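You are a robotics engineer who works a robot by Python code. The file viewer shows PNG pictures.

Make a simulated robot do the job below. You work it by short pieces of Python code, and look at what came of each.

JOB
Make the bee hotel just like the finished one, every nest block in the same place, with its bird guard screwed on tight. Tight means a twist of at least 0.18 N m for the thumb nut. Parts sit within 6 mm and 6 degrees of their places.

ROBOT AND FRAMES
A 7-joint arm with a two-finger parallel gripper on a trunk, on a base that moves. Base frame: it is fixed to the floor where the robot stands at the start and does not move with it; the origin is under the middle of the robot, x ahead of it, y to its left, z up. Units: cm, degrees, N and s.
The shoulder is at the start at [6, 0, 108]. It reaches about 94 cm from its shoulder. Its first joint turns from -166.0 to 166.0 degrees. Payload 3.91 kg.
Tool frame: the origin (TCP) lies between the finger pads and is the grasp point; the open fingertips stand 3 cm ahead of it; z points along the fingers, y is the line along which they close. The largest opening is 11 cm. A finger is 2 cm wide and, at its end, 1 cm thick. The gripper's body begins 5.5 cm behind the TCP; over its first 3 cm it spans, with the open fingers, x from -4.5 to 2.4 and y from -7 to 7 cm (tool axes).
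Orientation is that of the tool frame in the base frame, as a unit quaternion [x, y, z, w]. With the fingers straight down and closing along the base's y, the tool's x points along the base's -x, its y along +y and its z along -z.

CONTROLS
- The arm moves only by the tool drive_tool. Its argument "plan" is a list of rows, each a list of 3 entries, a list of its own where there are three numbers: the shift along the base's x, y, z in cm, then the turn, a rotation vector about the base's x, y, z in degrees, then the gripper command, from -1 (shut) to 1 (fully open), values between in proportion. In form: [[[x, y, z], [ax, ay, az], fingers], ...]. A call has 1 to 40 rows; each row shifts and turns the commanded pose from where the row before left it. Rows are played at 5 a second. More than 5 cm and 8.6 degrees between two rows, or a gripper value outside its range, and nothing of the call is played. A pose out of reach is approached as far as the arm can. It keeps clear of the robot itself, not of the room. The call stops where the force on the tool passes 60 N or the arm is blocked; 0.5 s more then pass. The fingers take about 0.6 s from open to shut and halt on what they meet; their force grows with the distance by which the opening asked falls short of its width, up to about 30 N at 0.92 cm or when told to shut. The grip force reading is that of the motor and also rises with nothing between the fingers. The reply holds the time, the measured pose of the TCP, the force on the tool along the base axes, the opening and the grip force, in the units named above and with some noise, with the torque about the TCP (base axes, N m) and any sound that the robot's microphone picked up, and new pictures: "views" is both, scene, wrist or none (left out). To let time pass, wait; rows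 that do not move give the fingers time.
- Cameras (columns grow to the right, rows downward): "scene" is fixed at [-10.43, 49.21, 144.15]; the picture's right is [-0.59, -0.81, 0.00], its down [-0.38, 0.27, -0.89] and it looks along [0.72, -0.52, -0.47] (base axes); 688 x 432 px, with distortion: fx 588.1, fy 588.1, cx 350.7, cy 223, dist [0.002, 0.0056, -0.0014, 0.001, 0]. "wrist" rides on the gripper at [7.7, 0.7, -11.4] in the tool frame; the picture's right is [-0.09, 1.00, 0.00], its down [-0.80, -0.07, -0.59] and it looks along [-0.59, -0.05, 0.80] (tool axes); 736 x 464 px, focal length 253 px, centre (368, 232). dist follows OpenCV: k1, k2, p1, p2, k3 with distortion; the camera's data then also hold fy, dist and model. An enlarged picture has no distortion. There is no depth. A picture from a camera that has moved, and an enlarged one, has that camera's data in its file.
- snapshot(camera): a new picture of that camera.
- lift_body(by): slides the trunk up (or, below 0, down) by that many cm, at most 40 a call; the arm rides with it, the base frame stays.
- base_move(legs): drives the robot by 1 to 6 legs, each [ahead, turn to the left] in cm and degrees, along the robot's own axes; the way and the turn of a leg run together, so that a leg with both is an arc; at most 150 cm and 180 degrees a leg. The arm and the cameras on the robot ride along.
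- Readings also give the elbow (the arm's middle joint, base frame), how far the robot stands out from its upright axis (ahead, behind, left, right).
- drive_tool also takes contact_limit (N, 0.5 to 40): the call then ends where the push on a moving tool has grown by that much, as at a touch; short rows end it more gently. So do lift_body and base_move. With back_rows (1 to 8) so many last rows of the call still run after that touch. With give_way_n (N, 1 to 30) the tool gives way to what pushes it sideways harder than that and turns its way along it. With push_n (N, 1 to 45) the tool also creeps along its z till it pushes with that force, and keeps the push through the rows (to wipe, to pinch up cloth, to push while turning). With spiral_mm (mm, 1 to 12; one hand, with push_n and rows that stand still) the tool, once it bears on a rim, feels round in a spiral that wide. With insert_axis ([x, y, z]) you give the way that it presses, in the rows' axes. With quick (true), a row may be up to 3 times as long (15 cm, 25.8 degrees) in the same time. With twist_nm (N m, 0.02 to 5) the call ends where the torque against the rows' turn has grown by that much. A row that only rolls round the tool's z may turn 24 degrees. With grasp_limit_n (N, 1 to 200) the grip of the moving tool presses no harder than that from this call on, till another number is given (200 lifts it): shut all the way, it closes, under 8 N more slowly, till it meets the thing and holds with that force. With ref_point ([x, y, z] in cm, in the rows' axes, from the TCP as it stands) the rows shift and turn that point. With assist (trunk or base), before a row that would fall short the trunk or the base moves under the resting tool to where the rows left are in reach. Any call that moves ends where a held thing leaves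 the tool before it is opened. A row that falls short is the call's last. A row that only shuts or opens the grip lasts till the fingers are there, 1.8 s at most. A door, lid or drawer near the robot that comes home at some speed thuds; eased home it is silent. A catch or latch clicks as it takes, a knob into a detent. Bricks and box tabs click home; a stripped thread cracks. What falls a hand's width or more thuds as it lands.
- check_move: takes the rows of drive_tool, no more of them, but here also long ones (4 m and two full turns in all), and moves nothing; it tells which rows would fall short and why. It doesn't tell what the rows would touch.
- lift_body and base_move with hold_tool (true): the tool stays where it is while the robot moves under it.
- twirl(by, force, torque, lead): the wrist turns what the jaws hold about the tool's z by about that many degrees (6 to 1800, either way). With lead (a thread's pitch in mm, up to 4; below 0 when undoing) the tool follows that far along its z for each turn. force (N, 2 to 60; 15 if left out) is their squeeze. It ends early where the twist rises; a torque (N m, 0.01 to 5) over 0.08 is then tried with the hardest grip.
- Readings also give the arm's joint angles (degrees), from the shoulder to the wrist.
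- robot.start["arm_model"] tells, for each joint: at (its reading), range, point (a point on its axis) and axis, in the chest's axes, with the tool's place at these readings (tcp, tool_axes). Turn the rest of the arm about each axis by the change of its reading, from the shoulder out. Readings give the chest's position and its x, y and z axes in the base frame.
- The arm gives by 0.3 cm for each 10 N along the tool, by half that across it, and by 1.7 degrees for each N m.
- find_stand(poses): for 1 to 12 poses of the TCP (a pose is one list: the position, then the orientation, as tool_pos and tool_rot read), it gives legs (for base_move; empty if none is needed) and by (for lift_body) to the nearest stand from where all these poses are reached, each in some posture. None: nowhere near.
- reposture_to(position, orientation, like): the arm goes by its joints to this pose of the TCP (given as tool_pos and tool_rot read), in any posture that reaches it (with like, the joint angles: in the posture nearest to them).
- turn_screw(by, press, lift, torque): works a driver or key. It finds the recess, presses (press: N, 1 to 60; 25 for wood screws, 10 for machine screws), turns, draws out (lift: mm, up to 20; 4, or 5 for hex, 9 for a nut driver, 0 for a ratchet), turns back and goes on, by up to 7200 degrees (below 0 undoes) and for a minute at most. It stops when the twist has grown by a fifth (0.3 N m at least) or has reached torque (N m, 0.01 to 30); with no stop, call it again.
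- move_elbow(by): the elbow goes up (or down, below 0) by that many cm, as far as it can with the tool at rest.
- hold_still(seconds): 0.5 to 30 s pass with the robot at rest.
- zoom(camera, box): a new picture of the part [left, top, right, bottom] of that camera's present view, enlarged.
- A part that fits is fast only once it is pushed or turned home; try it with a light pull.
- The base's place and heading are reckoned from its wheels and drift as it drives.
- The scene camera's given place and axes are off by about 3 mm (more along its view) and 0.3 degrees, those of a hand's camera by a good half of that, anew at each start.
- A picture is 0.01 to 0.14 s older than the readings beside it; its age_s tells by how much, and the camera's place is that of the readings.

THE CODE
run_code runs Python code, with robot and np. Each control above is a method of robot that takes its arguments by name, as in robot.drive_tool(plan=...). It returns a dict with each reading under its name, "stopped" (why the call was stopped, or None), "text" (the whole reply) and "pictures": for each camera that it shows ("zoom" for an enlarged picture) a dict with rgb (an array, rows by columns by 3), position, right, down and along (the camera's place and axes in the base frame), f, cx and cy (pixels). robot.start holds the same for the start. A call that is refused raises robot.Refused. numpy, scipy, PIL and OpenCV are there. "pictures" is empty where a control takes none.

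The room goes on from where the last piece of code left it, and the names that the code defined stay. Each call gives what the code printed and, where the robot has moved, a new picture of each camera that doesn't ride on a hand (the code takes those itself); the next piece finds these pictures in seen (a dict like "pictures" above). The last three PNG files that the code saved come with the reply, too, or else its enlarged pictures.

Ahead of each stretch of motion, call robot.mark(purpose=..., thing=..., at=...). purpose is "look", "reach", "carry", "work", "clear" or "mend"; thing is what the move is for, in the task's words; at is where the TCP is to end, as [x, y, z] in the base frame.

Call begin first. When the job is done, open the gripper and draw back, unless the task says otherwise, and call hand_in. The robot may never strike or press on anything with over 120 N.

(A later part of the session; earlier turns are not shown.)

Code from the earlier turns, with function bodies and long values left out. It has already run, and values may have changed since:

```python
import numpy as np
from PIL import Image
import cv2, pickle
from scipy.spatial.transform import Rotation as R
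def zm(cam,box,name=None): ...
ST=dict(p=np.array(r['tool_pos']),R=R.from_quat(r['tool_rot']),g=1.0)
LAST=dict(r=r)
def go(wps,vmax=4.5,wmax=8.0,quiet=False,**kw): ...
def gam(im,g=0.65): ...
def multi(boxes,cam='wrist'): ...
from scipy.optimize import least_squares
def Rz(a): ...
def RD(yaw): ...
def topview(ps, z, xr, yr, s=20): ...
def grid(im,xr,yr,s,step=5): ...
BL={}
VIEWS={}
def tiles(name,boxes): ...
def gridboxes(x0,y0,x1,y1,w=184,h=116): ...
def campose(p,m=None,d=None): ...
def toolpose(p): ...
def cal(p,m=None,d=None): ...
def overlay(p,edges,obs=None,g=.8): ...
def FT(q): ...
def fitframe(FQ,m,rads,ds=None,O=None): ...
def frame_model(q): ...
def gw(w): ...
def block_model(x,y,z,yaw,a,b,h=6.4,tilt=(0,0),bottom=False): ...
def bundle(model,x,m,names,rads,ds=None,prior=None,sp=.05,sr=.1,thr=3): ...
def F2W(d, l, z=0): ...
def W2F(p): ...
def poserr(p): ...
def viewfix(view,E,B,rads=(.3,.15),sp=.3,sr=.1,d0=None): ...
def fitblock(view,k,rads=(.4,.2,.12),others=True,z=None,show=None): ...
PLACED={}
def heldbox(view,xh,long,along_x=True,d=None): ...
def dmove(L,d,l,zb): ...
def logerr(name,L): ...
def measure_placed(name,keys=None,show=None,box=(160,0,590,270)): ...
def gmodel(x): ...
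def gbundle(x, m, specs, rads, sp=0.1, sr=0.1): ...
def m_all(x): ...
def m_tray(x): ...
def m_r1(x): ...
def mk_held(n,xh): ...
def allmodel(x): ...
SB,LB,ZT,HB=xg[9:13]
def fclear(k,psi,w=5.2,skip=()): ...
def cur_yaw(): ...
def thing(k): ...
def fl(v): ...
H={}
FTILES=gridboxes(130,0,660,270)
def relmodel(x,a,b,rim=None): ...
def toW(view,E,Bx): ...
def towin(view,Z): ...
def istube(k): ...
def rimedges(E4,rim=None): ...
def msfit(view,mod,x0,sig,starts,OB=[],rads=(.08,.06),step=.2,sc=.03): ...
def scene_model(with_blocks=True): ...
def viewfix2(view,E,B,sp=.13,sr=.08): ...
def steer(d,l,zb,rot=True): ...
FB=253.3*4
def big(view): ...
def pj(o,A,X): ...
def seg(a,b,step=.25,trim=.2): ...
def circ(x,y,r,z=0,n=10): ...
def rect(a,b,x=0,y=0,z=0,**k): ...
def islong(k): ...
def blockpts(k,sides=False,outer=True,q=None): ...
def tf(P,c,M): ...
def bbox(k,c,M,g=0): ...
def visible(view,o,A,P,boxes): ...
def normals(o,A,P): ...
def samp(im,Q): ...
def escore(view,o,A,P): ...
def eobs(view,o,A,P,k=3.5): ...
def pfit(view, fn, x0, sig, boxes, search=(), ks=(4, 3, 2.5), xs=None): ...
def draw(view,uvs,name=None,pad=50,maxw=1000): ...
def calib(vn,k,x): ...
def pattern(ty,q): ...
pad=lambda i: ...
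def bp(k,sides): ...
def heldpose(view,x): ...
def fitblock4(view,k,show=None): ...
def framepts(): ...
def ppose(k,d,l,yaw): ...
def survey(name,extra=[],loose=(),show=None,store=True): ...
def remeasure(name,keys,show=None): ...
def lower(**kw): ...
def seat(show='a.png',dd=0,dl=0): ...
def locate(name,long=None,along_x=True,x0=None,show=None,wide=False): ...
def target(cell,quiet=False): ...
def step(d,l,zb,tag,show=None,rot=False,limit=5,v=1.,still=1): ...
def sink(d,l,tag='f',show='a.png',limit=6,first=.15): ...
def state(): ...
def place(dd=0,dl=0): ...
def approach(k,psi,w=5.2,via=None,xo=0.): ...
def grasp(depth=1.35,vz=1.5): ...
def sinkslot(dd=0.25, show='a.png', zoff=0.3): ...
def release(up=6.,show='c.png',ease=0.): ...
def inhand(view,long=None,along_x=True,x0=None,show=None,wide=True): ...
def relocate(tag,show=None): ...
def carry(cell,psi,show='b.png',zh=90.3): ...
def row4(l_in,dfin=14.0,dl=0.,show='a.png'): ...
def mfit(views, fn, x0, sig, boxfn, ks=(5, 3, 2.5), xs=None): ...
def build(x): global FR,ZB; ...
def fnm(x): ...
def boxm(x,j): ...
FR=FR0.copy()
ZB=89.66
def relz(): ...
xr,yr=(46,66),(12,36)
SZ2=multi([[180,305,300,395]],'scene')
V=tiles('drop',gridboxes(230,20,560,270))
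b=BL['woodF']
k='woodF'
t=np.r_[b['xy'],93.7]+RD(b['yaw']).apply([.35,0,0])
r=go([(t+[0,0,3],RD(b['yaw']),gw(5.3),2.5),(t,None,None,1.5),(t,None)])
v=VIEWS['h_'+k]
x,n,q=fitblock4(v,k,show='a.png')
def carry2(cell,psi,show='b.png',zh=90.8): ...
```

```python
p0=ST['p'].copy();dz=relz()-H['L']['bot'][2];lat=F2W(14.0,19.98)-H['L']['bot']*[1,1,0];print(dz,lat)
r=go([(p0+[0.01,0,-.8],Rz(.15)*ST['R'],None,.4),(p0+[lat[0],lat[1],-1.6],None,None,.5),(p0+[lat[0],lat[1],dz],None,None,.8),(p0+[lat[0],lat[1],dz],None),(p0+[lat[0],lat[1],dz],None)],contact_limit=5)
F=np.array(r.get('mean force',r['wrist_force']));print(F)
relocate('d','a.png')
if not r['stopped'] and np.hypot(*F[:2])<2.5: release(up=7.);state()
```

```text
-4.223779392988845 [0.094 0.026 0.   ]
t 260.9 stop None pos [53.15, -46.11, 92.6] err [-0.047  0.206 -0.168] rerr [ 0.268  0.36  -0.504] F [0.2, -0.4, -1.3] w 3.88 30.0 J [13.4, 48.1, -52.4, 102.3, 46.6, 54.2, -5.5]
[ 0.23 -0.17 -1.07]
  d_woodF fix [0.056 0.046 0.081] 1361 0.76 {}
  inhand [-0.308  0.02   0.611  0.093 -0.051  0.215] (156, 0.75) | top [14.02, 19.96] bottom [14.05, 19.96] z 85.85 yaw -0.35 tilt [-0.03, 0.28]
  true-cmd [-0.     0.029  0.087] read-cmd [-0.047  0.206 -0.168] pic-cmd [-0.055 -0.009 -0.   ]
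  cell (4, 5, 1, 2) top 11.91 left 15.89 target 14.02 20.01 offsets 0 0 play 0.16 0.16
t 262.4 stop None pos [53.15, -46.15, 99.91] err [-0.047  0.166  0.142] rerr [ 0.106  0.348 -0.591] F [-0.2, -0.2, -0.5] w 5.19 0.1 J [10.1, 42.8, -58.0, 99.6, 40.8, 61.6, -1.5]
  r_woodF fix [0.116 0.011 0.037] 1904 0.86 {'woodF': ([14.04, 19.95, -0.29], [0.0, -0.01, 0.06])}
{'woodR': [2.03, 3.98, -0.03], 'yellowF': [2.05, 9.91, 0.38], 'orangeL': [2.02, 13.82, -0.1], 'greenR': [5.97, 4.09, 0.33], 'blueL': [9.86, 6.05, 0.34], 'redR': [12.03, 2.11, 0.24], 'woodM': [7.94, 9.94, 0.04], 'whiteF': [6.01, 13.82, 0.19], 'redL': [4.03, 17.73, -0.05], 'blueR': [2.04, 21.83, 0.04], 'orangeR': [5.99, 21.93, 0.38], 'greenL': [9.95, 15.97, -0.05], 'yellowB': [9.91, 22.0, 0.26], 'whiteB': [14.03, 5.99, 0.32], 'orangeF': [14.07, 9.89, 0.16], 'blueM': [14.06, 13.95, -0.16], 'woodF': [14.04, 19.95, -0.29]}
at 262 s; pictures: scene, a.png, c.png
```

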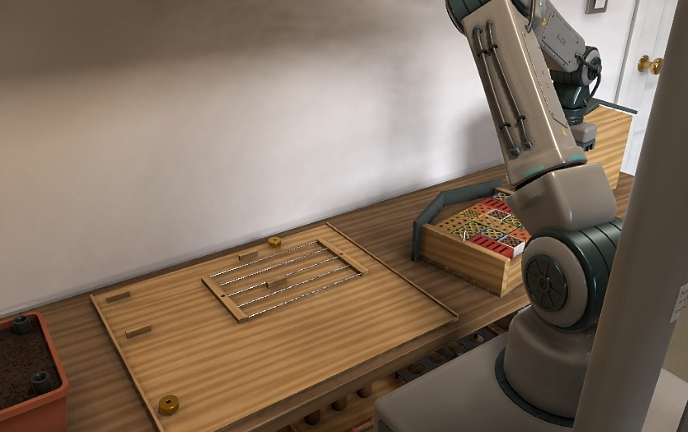

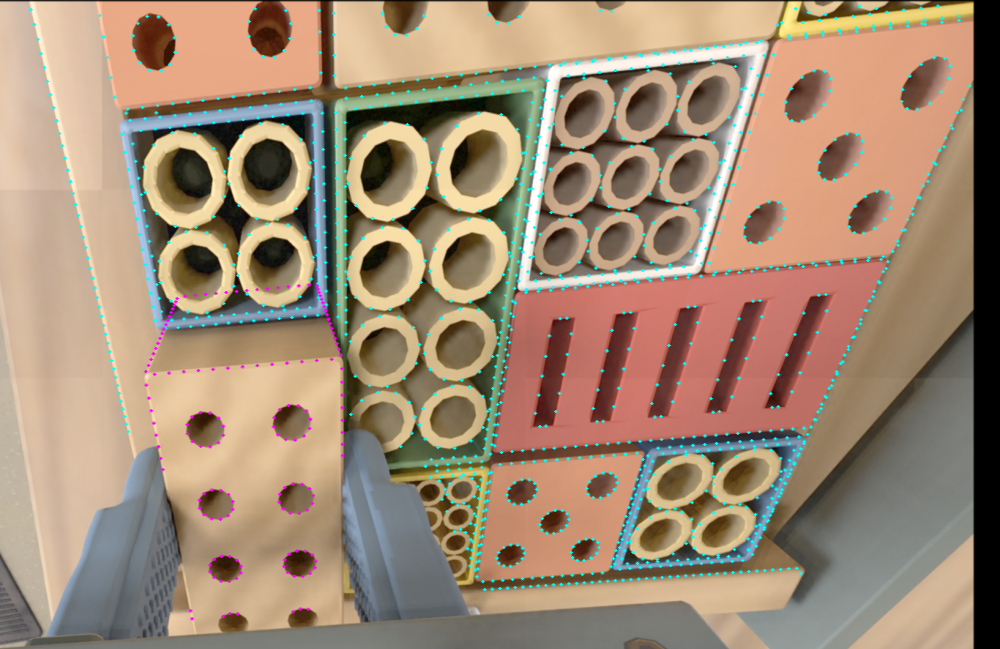

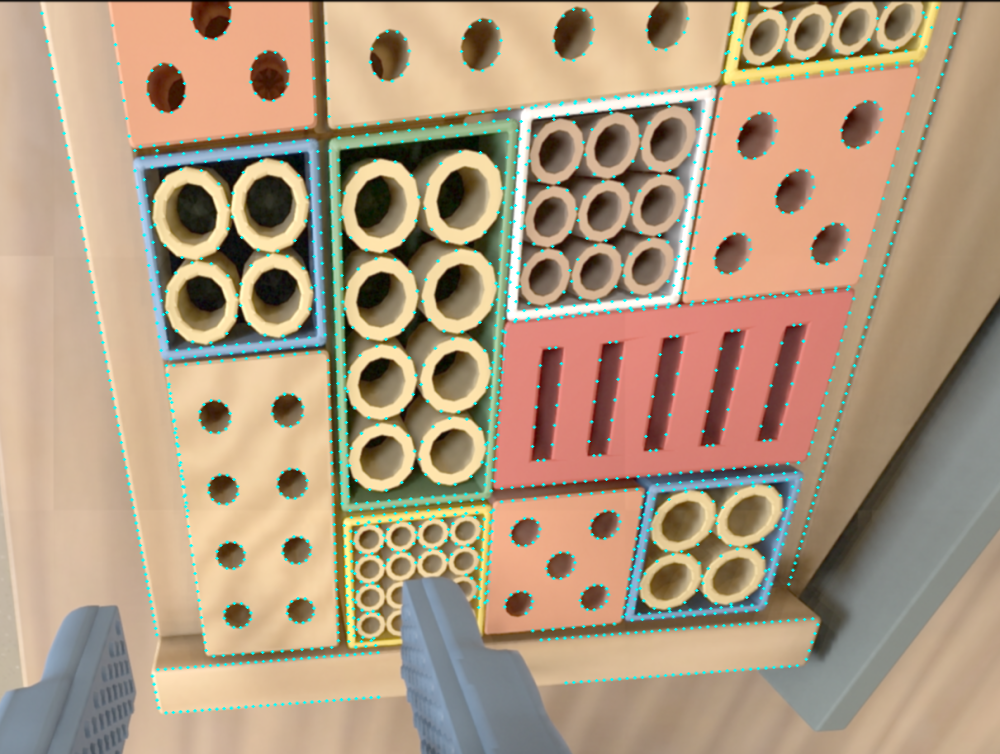

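```python
def cylpts(o,c,r,z0,z1,n=12,top=True):
    u=np.r_[(c[:2]-o[:2]),0];u/=np.linalg.norm(u);v=np.array([-u[1],u[0],0]);P=[]
    for s in(-1,1):
        for z in np.linspace(z0,z1,10): P.append(np.r_[c[:2]+s*r*v[:2],z,0,0,1])
    return np.array(P)
def crop(view,X,o,A,half=70,s=3,uv=None):
    u,v=pj(o,A,np.atleast_2d(X))[0][0];im=np.clip(big(view)[0]*1.1,0,255).astype(np.uint8)
    M=np.array([[s,0,(half-u+.5)*s-.5],[0,s,(half-v+.5)*s-.5]]);im=cv2.warpAffine(im,M,(2*half*s,2*half*s),flags=cv2.INTER_CUBIC)
    if uv is not None:
        for a,b in uv: cv2.circle(im,(int(((a-u+half)*s-.5)*16),int(((b-v+half)*s-.5)*16)),20,(255,0,0),-1,cv2.LINE_AA,4)
    return im
SV={}
for n in('r_yellowB','r_orangeR','r_greenR','r_woodM','r_redR','r_blueM','r_redL'):
    keep={k:dict(v) for k,v in PLACED.items()};order=list(PLACED);last=order.index(n[2:])
    for k in order[last+1:]: PLACED.pop(k)
    if n in('r_greenR',): PLACED.pop('greenR')
    if n=='r_redR': PLACED.pop('greenR');PLACED.pop('blueL')
    SV[n]=survey(n,store=False)[0];PLACED.clear();PLACED.update(keep)
ims=[]
for n,l in(('r_greenR',-.76),('r_woodM',-.76),('r_redR',-.76),('r_blueM',-.76),('r_yellowB',24.92),('r_orangeR',24.92),('r_redL',24.92),('r_woodM',24.92)):
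    o,A=campose(VIEWS[n]['ps'][0],None,SV[n]);c=F2W(8.08,l)
    P=np.vstack([circ(c[0],c[1],.25,91.85),circ(c[0],c[1],.25,89.69)]);ims.append(crop(VIEWS[n],c+[0,0,90.8],o,A,half=60,uv=pj(o,A,P[:,:3])[0]))
Image.fromarray(np.vstack([np.hstack(ims[:4]),np.hstack(ims[4:])])).save('a.png')
xr,yr=(60,90),(-12,24)
SZ3=multi([[195,232,290,292],[270,232,365,292],[205,270,300,330],[285,255,380,315]],'scene')
Image.fromarray(grid(gam(topview(SZ3,83.25,xr,yr,28),.8),xr,yr,28)).save('b.png')
Image.fromarray(grid(gam(topview([cal(p) for p in VIEWS['1']['ps']],84.0,xr,yr,28),.8),xr,yr,28)).save('c.png')
```

```text
r_yellowB fix [ 0.079 -0.033  0.042] 1459 0.88 {}
  r_orangeR fix [ 0.086 -0.135 -0.028] 989 0.87 {'whiteF': ([6.07, 13.84, 0.09], [0.06, 0.02, -0.09])}
  r_greenR fix [ 0.073  0.022 -0.141] 574 0.91 {'yellowF': ([2.03, 9.86, 0.25], [-0.01, -0.05, -0.13])}
  r_woodM fix [0.094 0.004 0.11 ] 1774 0.81 {'woodR': ([2.04, 4.03, -0.02], [0.01, 0.04, 0.01]), 'yellowF': ([2.08, 9.96, 0.02], [0.04, 0.05, -0.36]), 'greenR': ([5.96, 4.04, 0.2], [-0.02, -0.05, -0.13])}
  r_redR fix [-0.053  0.016 -0.027] 695 0.83 {}
  r_blueM fix [ 0.137 -0.048 -0.041] 1700 0.83 {'orangeF': ([14.03, 9.89, 0.13], [-0.04, -0.01, -0.04])}
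  r_redL fix [ 0.146  0.118 -0.086] 1836 0.81 {'greenR': ([5.93, 4.06, 0.14], [-0.04, -0.03, -0.19]), 'whiteF': ([6.09, 13.81, 0.19], [0.08, -0.01, 0.0])}
at 262 s; pictures: a.png, b.png, c.png
```

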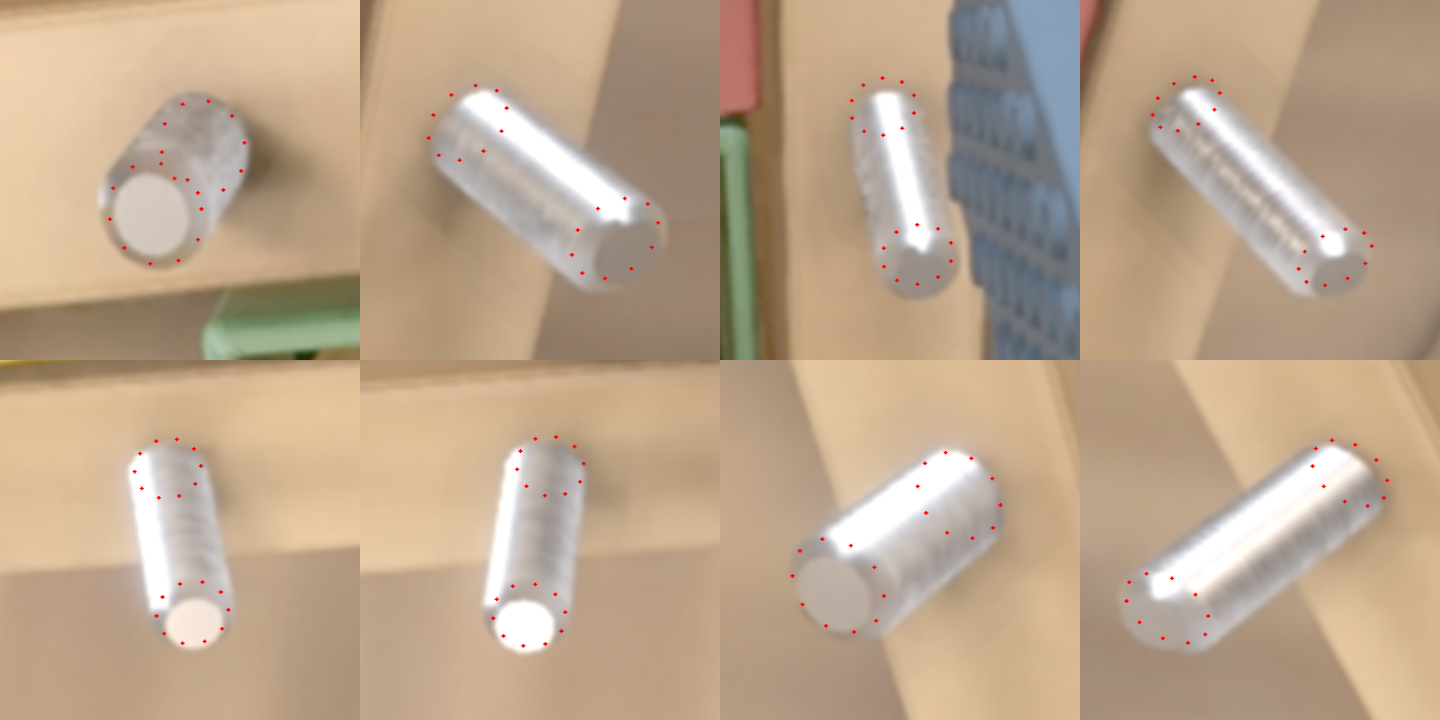

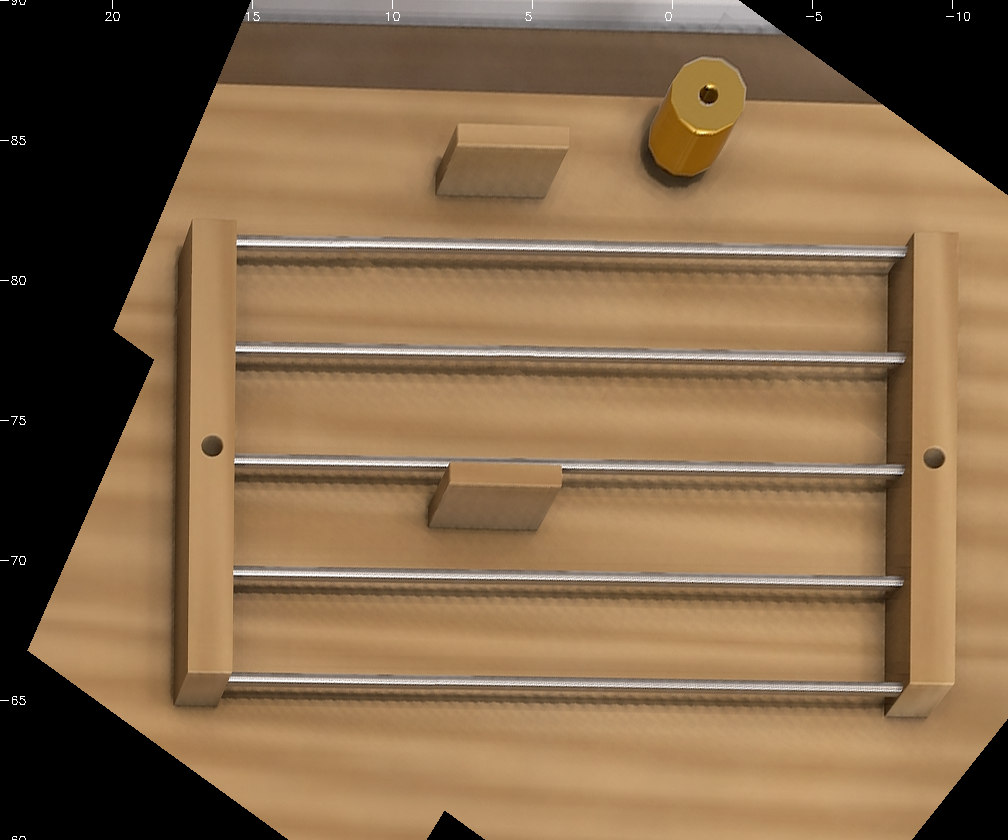

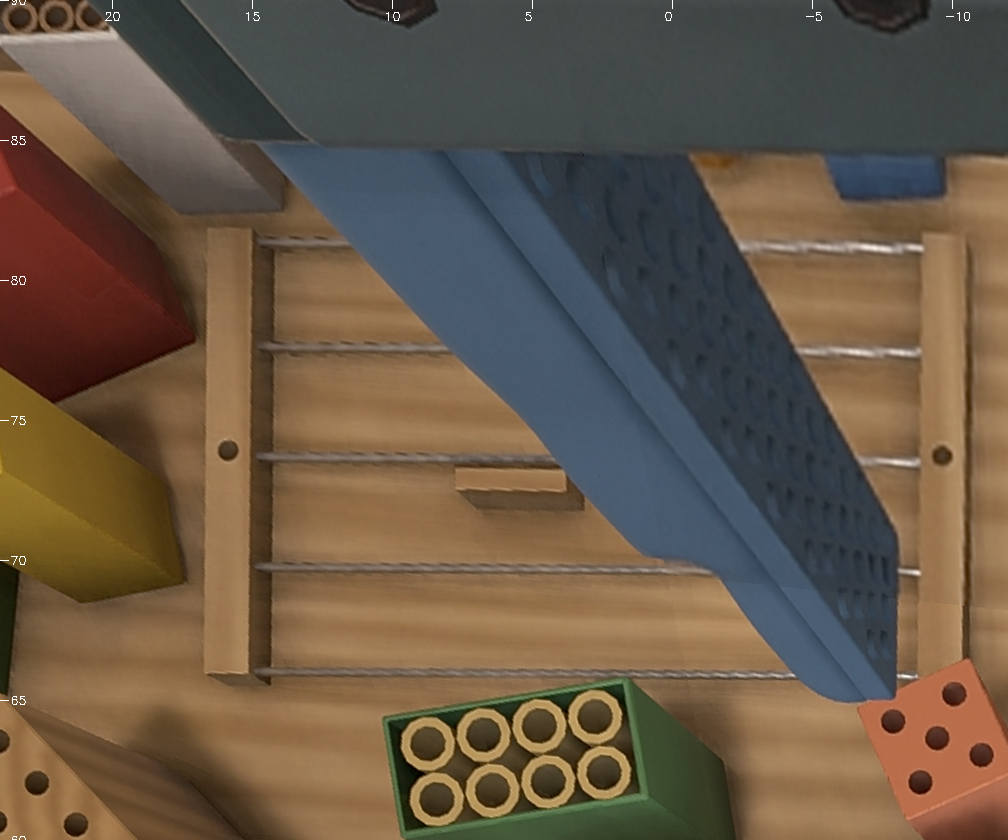

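```python
GC=np.array([73.75,3.15])
robot.mark(purpose='reach',thing='bird guard',at=fl([*GC,86.1]))
r=go([(np.r_[GC+[-.4,-2.5],98.5],RD(-90.6),gw(9.8))],vmax=4.6)
V=tiles('G1',gridboxes(150,0,600,270))
Image.fromarray(V[0]['rgb']).save('a.png')
xr,yr=(62,88),(-13,14)
Image.fromarray(grid(gam(topview([cal(p) for p in V],84.02,xr,yr,32),.8),xr,yr,32)).save('b.png')
```

```text
t 265.2 stop None pos [73.14, 0.87, 98.38] err [-0.21  0.22 -0.12] rerr [-0.323  0.164 -0.372] F [-0.4, 0.2, -0.1] w 9.86 0.1 J [-49.1, 48.4, -61.4, 97.2, 46.5, 64.1, 63.7]
at 265 s; pictures: scene, a.png, b.png
```

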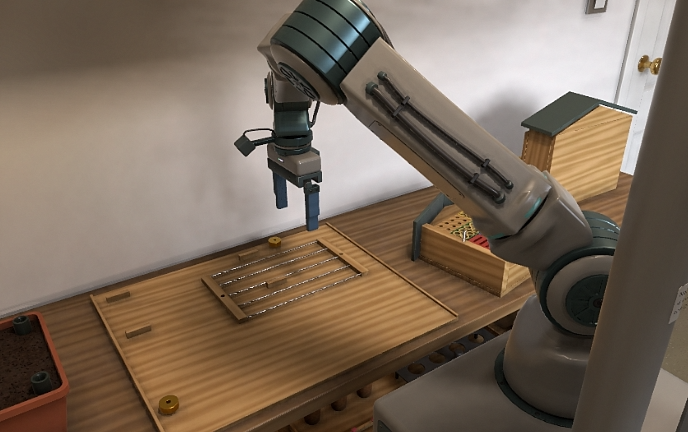

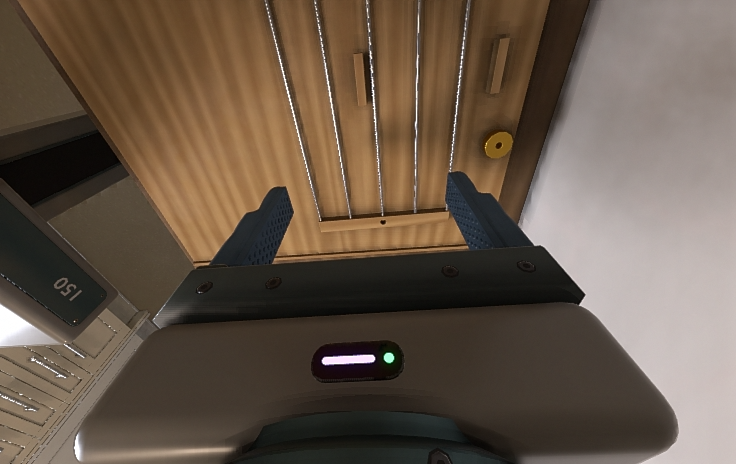

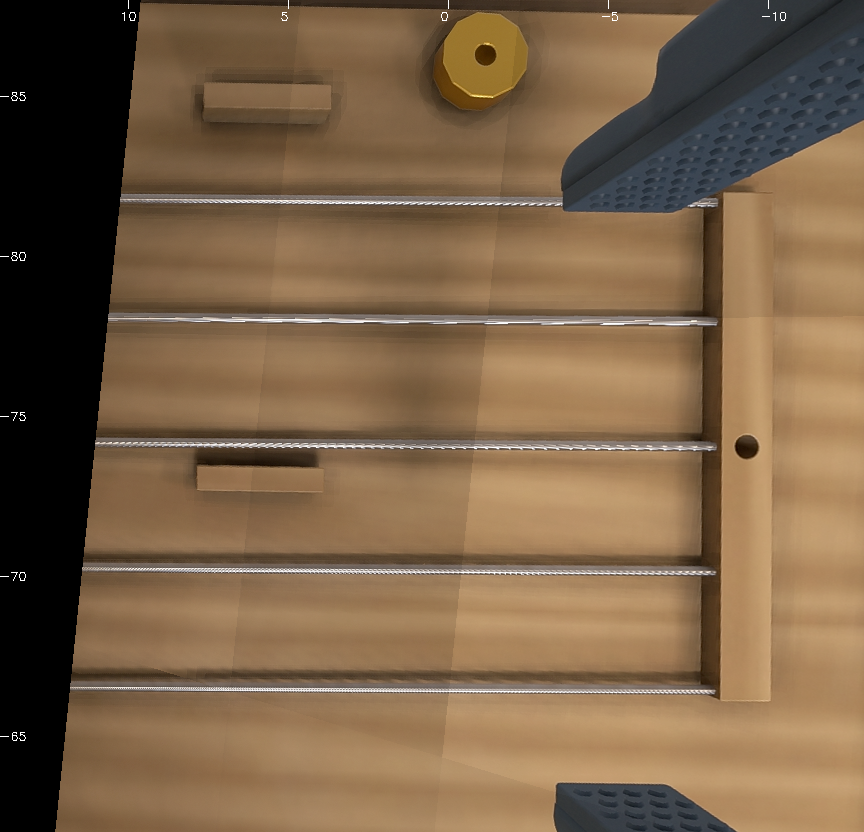

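```python
GG=np.array([12.82,1.56,15.9,3.98,7.75,.4,.15,.37])  # half hole spacing, rail width, rail length, wire 2, wire 1, wire depth below rail top, wire radius, hole radius
def guardpts(o,c,M,g=None,wires=True):
    g=GG if g is None else g;P=[]
    for s in(-1,1):
        for u in(-1,1):
            t=np.linspace(-.48,.48,50);P.append(np.c_[t*g[2],np.full(50,s*g[0]+u*g[1]/2),np.zeros(50),np.ones(50),np.zeros((50,2))])
            t=np.linspace(-.35,.35,5);P.append(np.c_[np.full(5,u*g[2]/2),s*g[0]+t*g[1],np.zeros(5),np.zeros(5),np.ones(5),np.zeros(5)])
        P.append(circ(0,s*g[0],g[7],0,24))
    ol=(o-c)@M
    for x in(-g[4],-g[3],0,g[3],g[4]):
        v=np.array([x-ol[0],0,-g[5]-ol[2]]);v/=np.linalg.norm(v);nn=np.array([v[2],0,-v[0]])
        for s in(-1,1):
            t=np.linspace(-11.6,11.6,60);P.append(np.c_[np.full(60,x+s*g[6]*nn[0]),t,np.full(60,-g[5]+s*g[6]*nn[2]),np.zeros(60),np.ones(60),np.zeros(60)])
    return tf(np.vstack(P),c,M)
def strippts(x):
    t=np.linspace(-.42,.42,14);P=[np.c_[np.full(14,u*x[4]/2),t*x[5],np.zeros(14),np.zeros(14),np.ones(14),np.zeros(14)] for u in(-1,1)]
    t=np.linspace(-.33,.33,8);P+=[np.c_[t*x[4],np.full(8,u*x[5]/2),np.zeros(8),np.ones(8),np.zeros((8,2))] for u in(-1,1)]
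    return tf(np.vstack(P),np.array([x[0],x[1],x[3]]),Rz(x[2]).as_matrix())
v1=VIEWS['1'];vG=VIEWS['G1']
def fng(x):
    c=np.array([x[0],x[1],x[3]]);M=Rz(x[2]).as_matrix();out=[]
    for v,d in((vG,np.zeros(6)),(v1,x[18:24])):
        o,A=campose(v['ps'][0],None,d);out.append((o,A,np.vstack([guardpts(o,c,M,x[4:12]),strippts(x[12:18])])))
    return out
x0=np.r_[74.12,3.5,-.45,84.02,GG,73.05,5.85,-.5,84.4,.8,3.9,np.zeros(6)];xs=x0.copy();xs[18:21]=[.3,.25,0]
sig=np.r_[.3,.3,1,.1,.1,.1,.2,.1,.1,.15,.04,.05,.3,.3,1,.2,.1,.2,[.3,.3,.1],[.1]*3]
xG,qG,uvs=mfit([vG,v1],fng,x0,sig,lambda x,i:[],ks=(9,6,4,3,2.5),xs=xs)
print(qG,xG);draw(vG,[uvs[0]],'a.png');draw(v1,[uvs[1]],'b.png')
```

```text
[0.98, 0.98] [74.043  3.423 -0.353 84.025 12.766  1.58  15.93   3.974  7.753  0.448
  0.001  0.354 73.069  5.899 -0.791 84.264  0.796  3.921  0.12   0.193
  0.044  0.013 -0.049  0.034]
at 265 s; pictures: a.png, b.png
```

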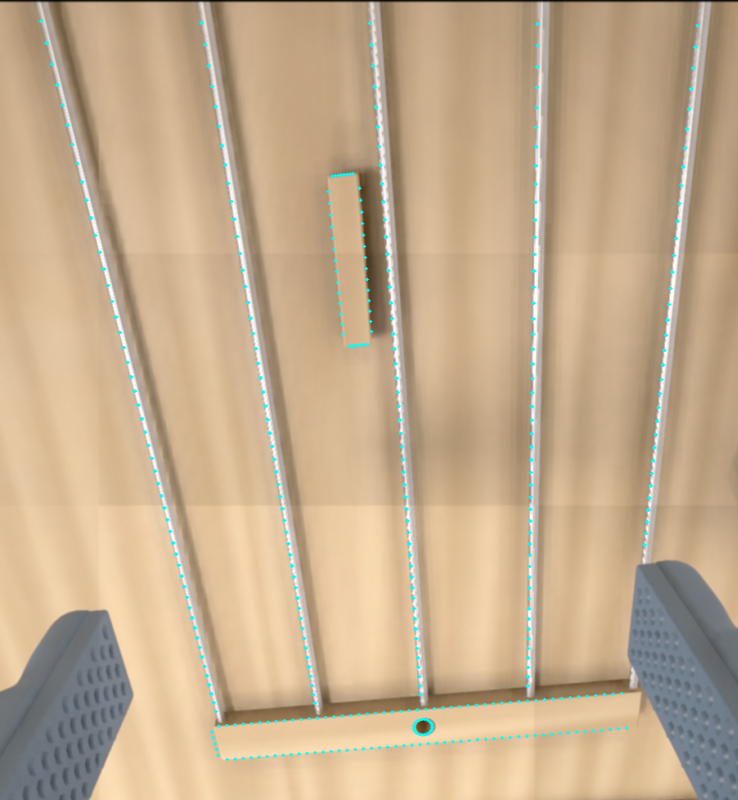

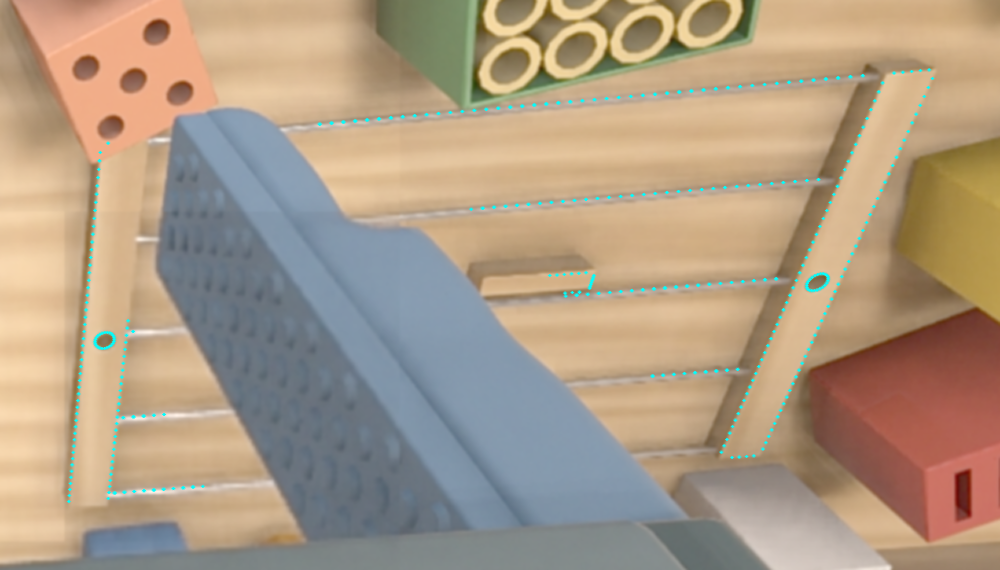

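```python
GG[:]=xG[4:12];GG[6]=.15
def wirepts(c,M,g=None,n=70):
    g=GG if g is None else g;t=np.linspace(-11.5,11.5,n)
    return tf(np.vstack([np.c_[np.full(n,x),t,np.full(n,-g[5]),np.zeros(n),np.ones(n),np.zeros(n)] for x in(-g[4],-g[3],0,g[3],g[4])]),c,M)
def wireobs(view,o,A,P,rad=.5):
    ok=visible(view,o,A,P,[]);uv,n,z=normals(o,A,P);out=[];im=big(view)[0]
    for i in np.where(ok)[0]:
        sc=FB/z[i];s=np.arange(-rad*sc,rad*sc,.5);tv=np.array([n[i,1],-n[i,0]])
        pr=samp(im,uv[i]+s[:,None,None]*n[i]+np.arange(-4,4.1,2)[None,:,None]*tv).mean(1);c=pr.min(1)/(pr.max(1)+1e-3)
        bg=max(np.median(c[:6]),np.median(c[-6:]));pk=np.percentile(c,90)
        if pk-bg<.09 or pk<.88: continue
        m=np.where(c>(pk+bg)/2)[0];w=(s[m[-1]]-s[m[0]])/sc
        if len(m)<.85*(m[-1]-m[0]) or not .2<w<.45: continue
        out.append((i,*(uv[i]+(s[m[0]]+s[m[-1]])/2*n[i]),*n[i],w))
    return np.array(out).reshape(-1,6)
def wireres(o,A,P,W): return ((pj(o,A,P[W[:,0].astype(int),:3])[0]-W[:,1:3])*W[:,3:5]).sum(1)
o,A=campose(vG['ps'][0]);c=np.array([xG[0],xG[1],xG[3]]);M=Rz(xG[2]).as_matrix()
W=wireobs(vG,o,A,wirepts(c,M));print(len(W),np.median(W[:,5]))
def f(y):
    g=GG.copy();g[3:5]=y[2:4];return wireres(o,A,wirepts(np.array([y[0],c[1],c[2]]),Rz(y[1]).as_matrix(),g),W)
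s=least_squares(f,[c[0],xG[2],3.97,7.75],loss='soft_l1');print('wires',s.x,np.std(s.fun))
# right hole and strip alone in this view
hx,n,q,_=pfit(vG,lambda y:(o,A,circ(y[0],y[1],y[2],84.025,30)),[74,-9.33,.36],[.3,.3,.05],[]);print('right hole',hx,n,q)
sx,n,q,_=pfit(vG,lambda y:(o,A,strippts(np.r_[y[:3],84.26,y[3:]])),[73.07,5.9,-.8,.8,3.92],[.3,.3,1,.1,.2],[]);print('strip',sx,n,q)
# stud tops: flat end face, fitted in several views
for side,l,ns in(('L',-.74,('r_greenR','r_woodM','r_redR','r_blueM')),('R',24.9,('r_yellowB','r_orangeR','r_redL','r_woodM'))):
    cams=[campose(VIEWS[n]['ps'][0],None,SV[n]) for n in ns]
    def fs(y):
        c=F2W(y[0],y[1]);return [(o_,A_,np.vstack([cylpts(o_,c,y[3],89.95,91.6),cylpts(o_,c,y[3],90.0,91.65)])) for o_,A_ in cams]
    y,q,_=mfit([VIEWS[n] for n in ns],fs,[8.05,l,91.9,.28],[.2,.2,.01,.05],lambda x,i:[],ks=(4,3,2.5));print(side,y,q)
```

```text
272 0.2854698119033441
wires [74.156 -0.359  3.979  7.754] 0.2720999768620065
right hole [74.061 -9.338  0.369] 30 1.0
strip [73.071  5.899 -0.994  0.795  3.922] 44 1.0
L [ 8.029 -0.749 91.9    0.267] [0.35, 1.0, 1.0, 0.39]
R [ 8.085 24.828 91.9    0.282] [1.0, 1.0, 1.0, 0.71]
at 265 s; pictures: none, as the robot has not moved
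```

```python
GC=np.array([74.15,3.45]);GY=-.36;GG[3:5]=[3.98,7.754];GG[0]=12.79;dS=GC-sx[:2]
t,Rm=toolpose(vG['ps'][0]);e=t-ST['p'];print(e)
r=go([(np.r_[GC,88.8]-e*[.5,.5,0],RD(-90+GY+.3),None,2.6),(np.r_[GC,88.8]-e*[.5,.5,0],None)])
def guard_on_tray(name):
    tiles(name,gridboxes(150,0,600,270));v=VIEWS[name];o,A=campose(v['ps'][0])
    c=np.r_[GC,84.025];best=None
    for dx in(-.3,0,.3):
        W=wireobs(v,o,A,wirepts(c+[dx,0,0],Rz(GY).as_matrix()))
        if best is None or len(W)>len(best):best=W
    W=best
    s=least_squares(lambda y:wireres(o,A,wirepts(np.array([y[0],c[1],y[2]]),Rz(y[1]).as_matrix()),W),[c[0],GY,c[2]],loss='soft_l1')
    y,n,q,uv=pfit(v,lambda y:(o,A,strippts(np.r_[y[:3],84.26+s.x[2]-84.025,.795,3.922])),[s.x[0]-dS[0],5.9,-1.],[.2,.4,1],[],[[(0,.1,.05),(1,.6,.04)]])
    t,Rm=toolpose(v['ps'][0]);cen=np.array([s.x[0],y[1]+dS[1],s.x[2]])
    xv=Rm.apply([-1,0,0]);dy=s.x[1]-90-np.degrees(np.arctan2(xv[1],xv[0]))
    print(name,'wires',s.x,len(W),round(np.std(s.fun),2),'strip',y,n,q,'centre-tcp',cen-t,'dyaw',round(dy,2))
    draw(v,[W[:,1:3],uv],'a.png');return cen-t,dy
off,dy=guard_on_tray('G2')
```

```text
[-0.217  0.166 -0.06 ]
t 266.8 stop None pos [74.17, 3.42, 88.72] err [-0.088  0.053 -0.08 ] rerr [-0.243  0.243 -0.426] F [0.7, 0.8, 0.1] w 9.86 0.1 J [-46.2, 57.0, -53.3, 96.3, 53.8, 56.2, 62.2]
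G2 wires [74.217 -0.458 84.086] 204 0.57 strip [73.136  5.907 -1.041] 44 0.98 centre-tcp [-0.075  0.252 -4.731] dyaw 0.06
at 267 s; pictures: scene, a.png
```

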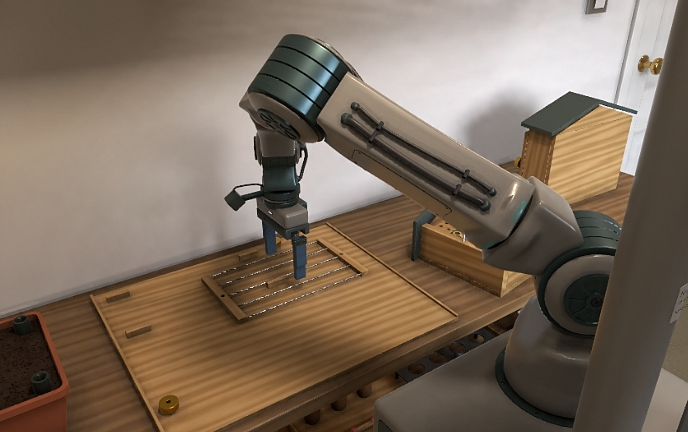

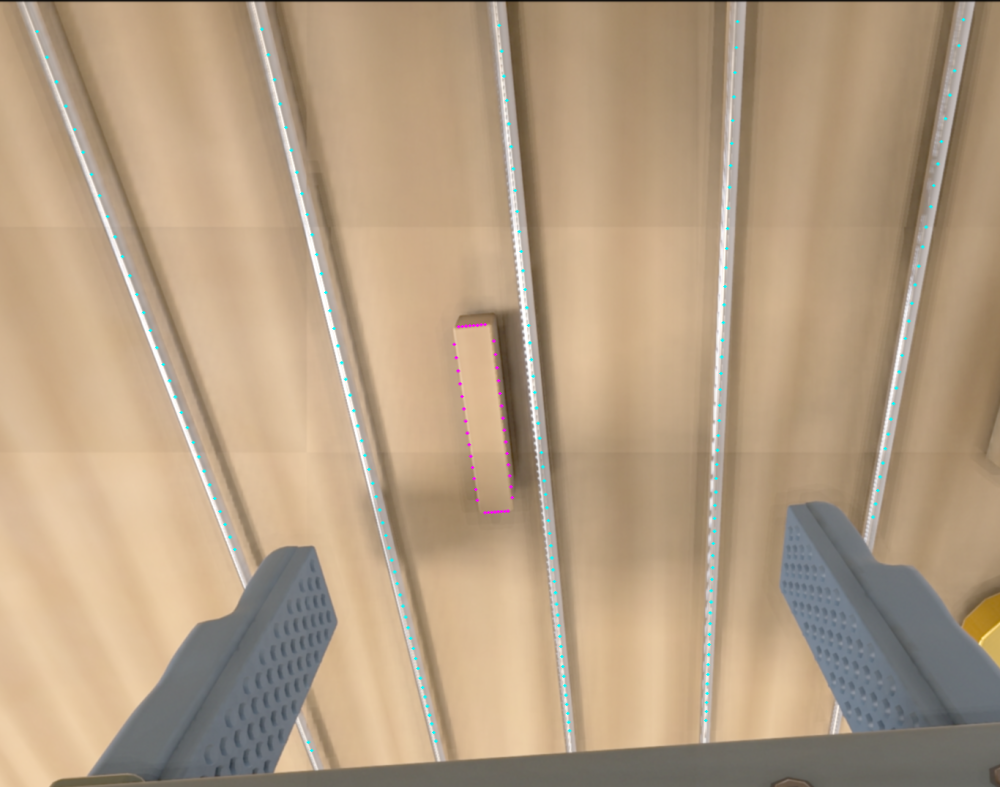

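```python
p0=ST['p'].copy();mv=np.array([off[0],off[1],-2.66])
r=go([(p0+mv*[1,1,.6],Rz(dy)*ST['R'],None,.8),(p0+mv,None,None,.3),(p0+mv,None)],contact_limit=3)
off,dy=guard_on_tray('G3')
```

```text
t 268.5 stop None pos [74.2, 3.66, 86.19] err [0.016 0.041 0.05 ] rerr [-0.243  0.243 -0.489] F [0.5, 0.3, -0.6] w 9.86 0.1 J [-45.4, 59.0, -51.2, 96.1, 55.5, 54.0, 61.6]
G3 wires [74.099 -0.51  84.103] 173 0.85 strip [73.024  5.998 -1.007] 44 0.84 centre-tcp [-0.065 -0.071 -2.204] dyaw 0.08
at 269 s; pictures: scene, a.png
```

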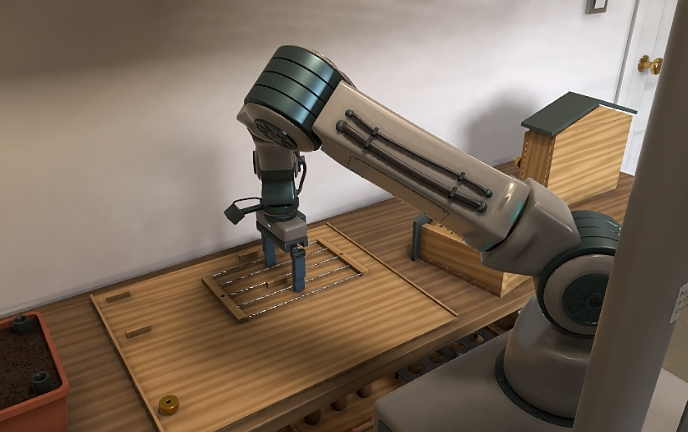

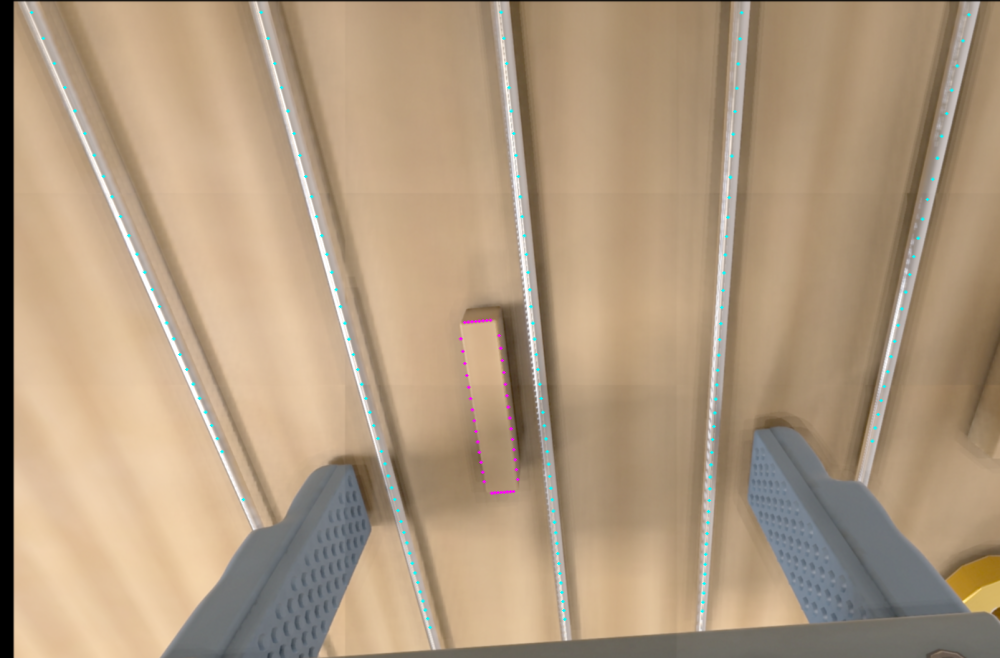

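```python
p0=ST['p'].copy()
r=go([(p0+[-.04,0,-.17],None,gw(9.0)),(p0+[-.04,0,-.17],None,gw(8.4)),(p0+[-.04,0,-.17],None,gw(7.2)),(p0+[-.04,0,-.17],None),(p0+[-.04,0,-.17],None)])
print(r.get('mean force'))
off,dy=guard_on_tray('G4')
def guard_inhand(name,x0,show=None,retile=True):
    if retile: tiles(name,FTILES)
    v=VIEWS[name];o,A=campose(v['ps'][0]);t,Rm=toolpose(v['ps'][0]);Q=np.array([[0,1,0],[1,0,0],[0,0,-1.]])
    def pose(y): return t+Rm.apply([x0[0],y[0],y[1]]),(Rm*R.from_rotvec(y[2:5],degrees=True)).as_matrix()@Q
    y=np.array(x0[1:],float)
    for it in range(2):
        W=wireobs(v,o,A,wirepts(*pose(y)))
        s=least_squares(lambda y:np.r_[wireres(o,A,wirepts(*pose(y)),W),(y-x0[1:])/[.2,.3,1,1,1]],y,loss='soft_l1');y=s.x
    print(name,'guard in hand',np.r_[x0[0],y],len(W),round(np.std(s.fun),2))
    if show: draw(v,[W[:,1:3]],show)
    return np.r_[x0[0],y],pose(y)
t,Rm=toolpose(VIEWS['G4']['ps'][0]);gh=np.r_[Rm.inv().apply(off),0,0,0];print(gh)
gh,_=guard_inhand('G4',gh,retile=False)
if 7.8<r['grip_width']<8.4:
    robot.mark(purpose='carry',thing='bird guard',at=fl(F2W(8.06,12.04,92.8)))
    p0=ST['p'].copy();r=go([(p0+[0,0,.5],None),(p0+[0,0,2.2],None,None,.9),(p0+[0,0,2.2],None)])
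    gh2,_=guard_inhand('G5',gh,'b.png')
```

```text
t 270.0 stop None pos [73.98, 3.67, 85.97] err [-0.164  0.051 -0.   ] rerr [-0.081  0.243 -0.407] F [-0.1, 0.0, 0.0] w 8.27 30.1 J [-45.5, 59.0, -51.1, 96.5, 55.7, 53.7, 61.4]
[-0.14, -0.28, 0.62]
G4 wires [74.113 -0.379 84.051] 168 0.66 strip [73.092  6.014 -0.895] 44 0.8 centre-tcp [ 0.024 -0.087 -2.097] dyaw 0.1
[-0.077  0.027  2.097  0.     0.     0.   ]
G4 guard in hand [-0.077  0.031  2.096  0.035  0.26  -0.082] 159 0.6
t 270.9 stop None pos [74.0, 3.65, 88.14] err [-0.144  0.031 -0.03 ] rerr [-0.162  0.162 -0.489] F [-0.6, -0.6, -1.5] w 8.27 29.7 J [-46.5, 57.6, -53.2, 96.6, 54.7, 55.6, 61.9]
G5 guard in hand [-0.077  0.032  2.108  0.027  0.323 -0.084] 162 0.47
at 271 s; pictures: scene, a.png, b.png
```

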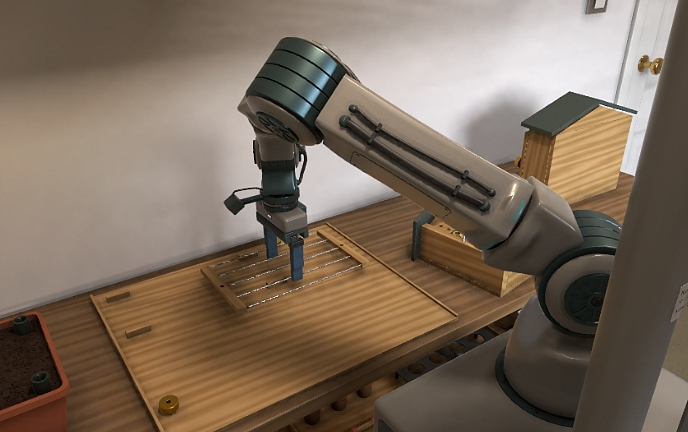

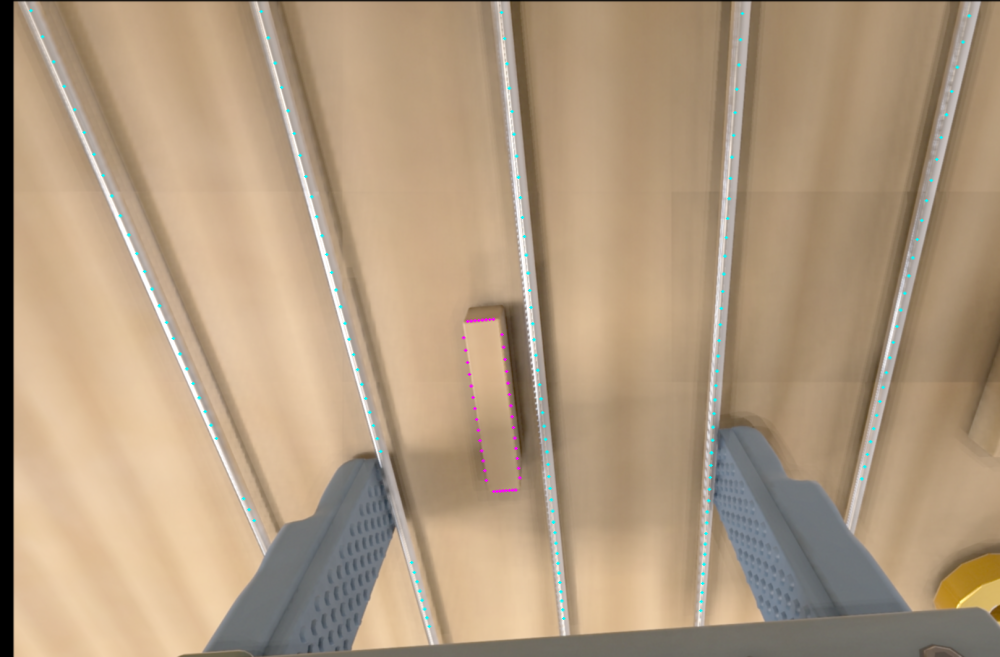

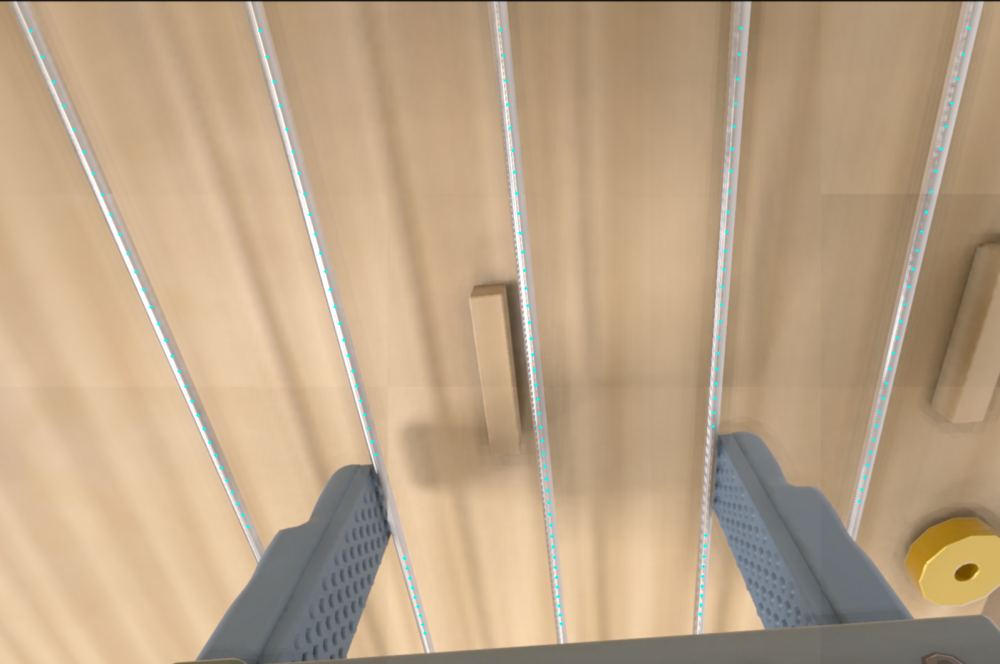

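```python
gh=gh2;y0=cur_yaw();y1=FR[2]-.06-90+.45;R1=RD(y1)
hov=F2W(8.06,12.04,93.5)-R1.apply(gh[:3])-[0.02,0.0,.05];pa=ST['p'].copy();zc=96.2;pb=np.r_[hov[:2],zc];n=24;wps=[]
for i in range(1,n+1):
    u=i/n;s=u*u*(3-2*u);sz=min(1,u/.3);sz=sz*sz*(3-2*sz)
    wps.append((np.r_[pa[:2]+(pb-pa)[:2]*s,pa[2]+(zc-pa[2])*sz],RD(y0+(y1-y0)*s)))
print([fl(w[0]) for w in wps[:10]])
r=go(wps+[(hov,None,None,.35),(hov,None)])
assert not r['stopped']
def guard_locate(name,show='a.png'):
    global gh
    tiles(name,FTILES);v=VIEWS[name];g,(c,M)=guard_inhand(name,gh,retile=False);gh=g
    wb=[(c+M@[x,0,-GG[5]],M,[.3,13,.3]) for x in(-GG[4],-GG[3],0,GG[3],GG[4])]
    d,uv,q=survey(name,wb,store=False);o=v['ps'][0]['position'];Rd=R.from_rotvec(d[3:],degrees=True);c2=o+d[:3]+Rd.apply(c-o);M2=Rd.as_matrix()@M
    hs=[c2+M2@[0,s*GG[0],-1.] for s in(1,-1)];hs.sort(key=lambda p:-p[1])
    print('  holes (underside): left',fl(W2F(hs[0])),round(hs[0][2],2),'right',fl(W2F(hs[1])),round(hs[1][2],2),'| studs L (8.03,-0.75) R (8.085,24.83) | roll',round(np.degrees(M2[2,0]),2))
    if show: draw(v,[uv,pj(*campose(v['ps'][0]),wirepts(c,M)[visible(v,*campose(v['ps'][0]),wirepts(c,M),[]),:3])[0]],show)
    return hs
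hs=guard_locate('G6')
ZS=zm('scene',[420,190,530,260],'b.png')
```

```text
[[74.06, 3.41, 88.59], [73.82, 2.8, 89.68], [73.45, 1.84, 91.19], [72.94, 0.55, 92.85], [72.32, -1.03, 94.41], [71.61, -2.85, 95.61], [70.81, -4.9, 96.18], [69.94, -7.12, 96.2], [69.01, -9.49, 96.2], [68.04, -11.96, 96.2]]
t 276.6 stop None pos [57.83, -37.75, 95.49] err [-0.086  0.054 -0.068] rerr [ 0.211  0.423 -0.145] F [0.2, -0.6, -1.6] w 8.27 29.8 J [-1.6, 43.7, -56.6, 107.4, 44.7, 54.8, 4.5]
G6 guard in hand [-0.077  0.03   2.105 -0.031  0.325 -0.181] 123 0.92
  G6 fix [-0.078 -0.096  0.111] 1567 0.84 {'woodR': ([2.02, 4.03, 0.01], [-0.01, 0.05, 0.04]), 'greenR': ([5.92, 4.05, 0.24], [-0.05, -0.04, -0.09])}
  holes (underside): left [8.23, -0.67] 92.58 right [8.08, 24.91] 92.39 | studs L (8.03,-0.75) R (8.085,24.83) | roll -0.15
at 277 s; pictures: scene, a.png, b.png
```

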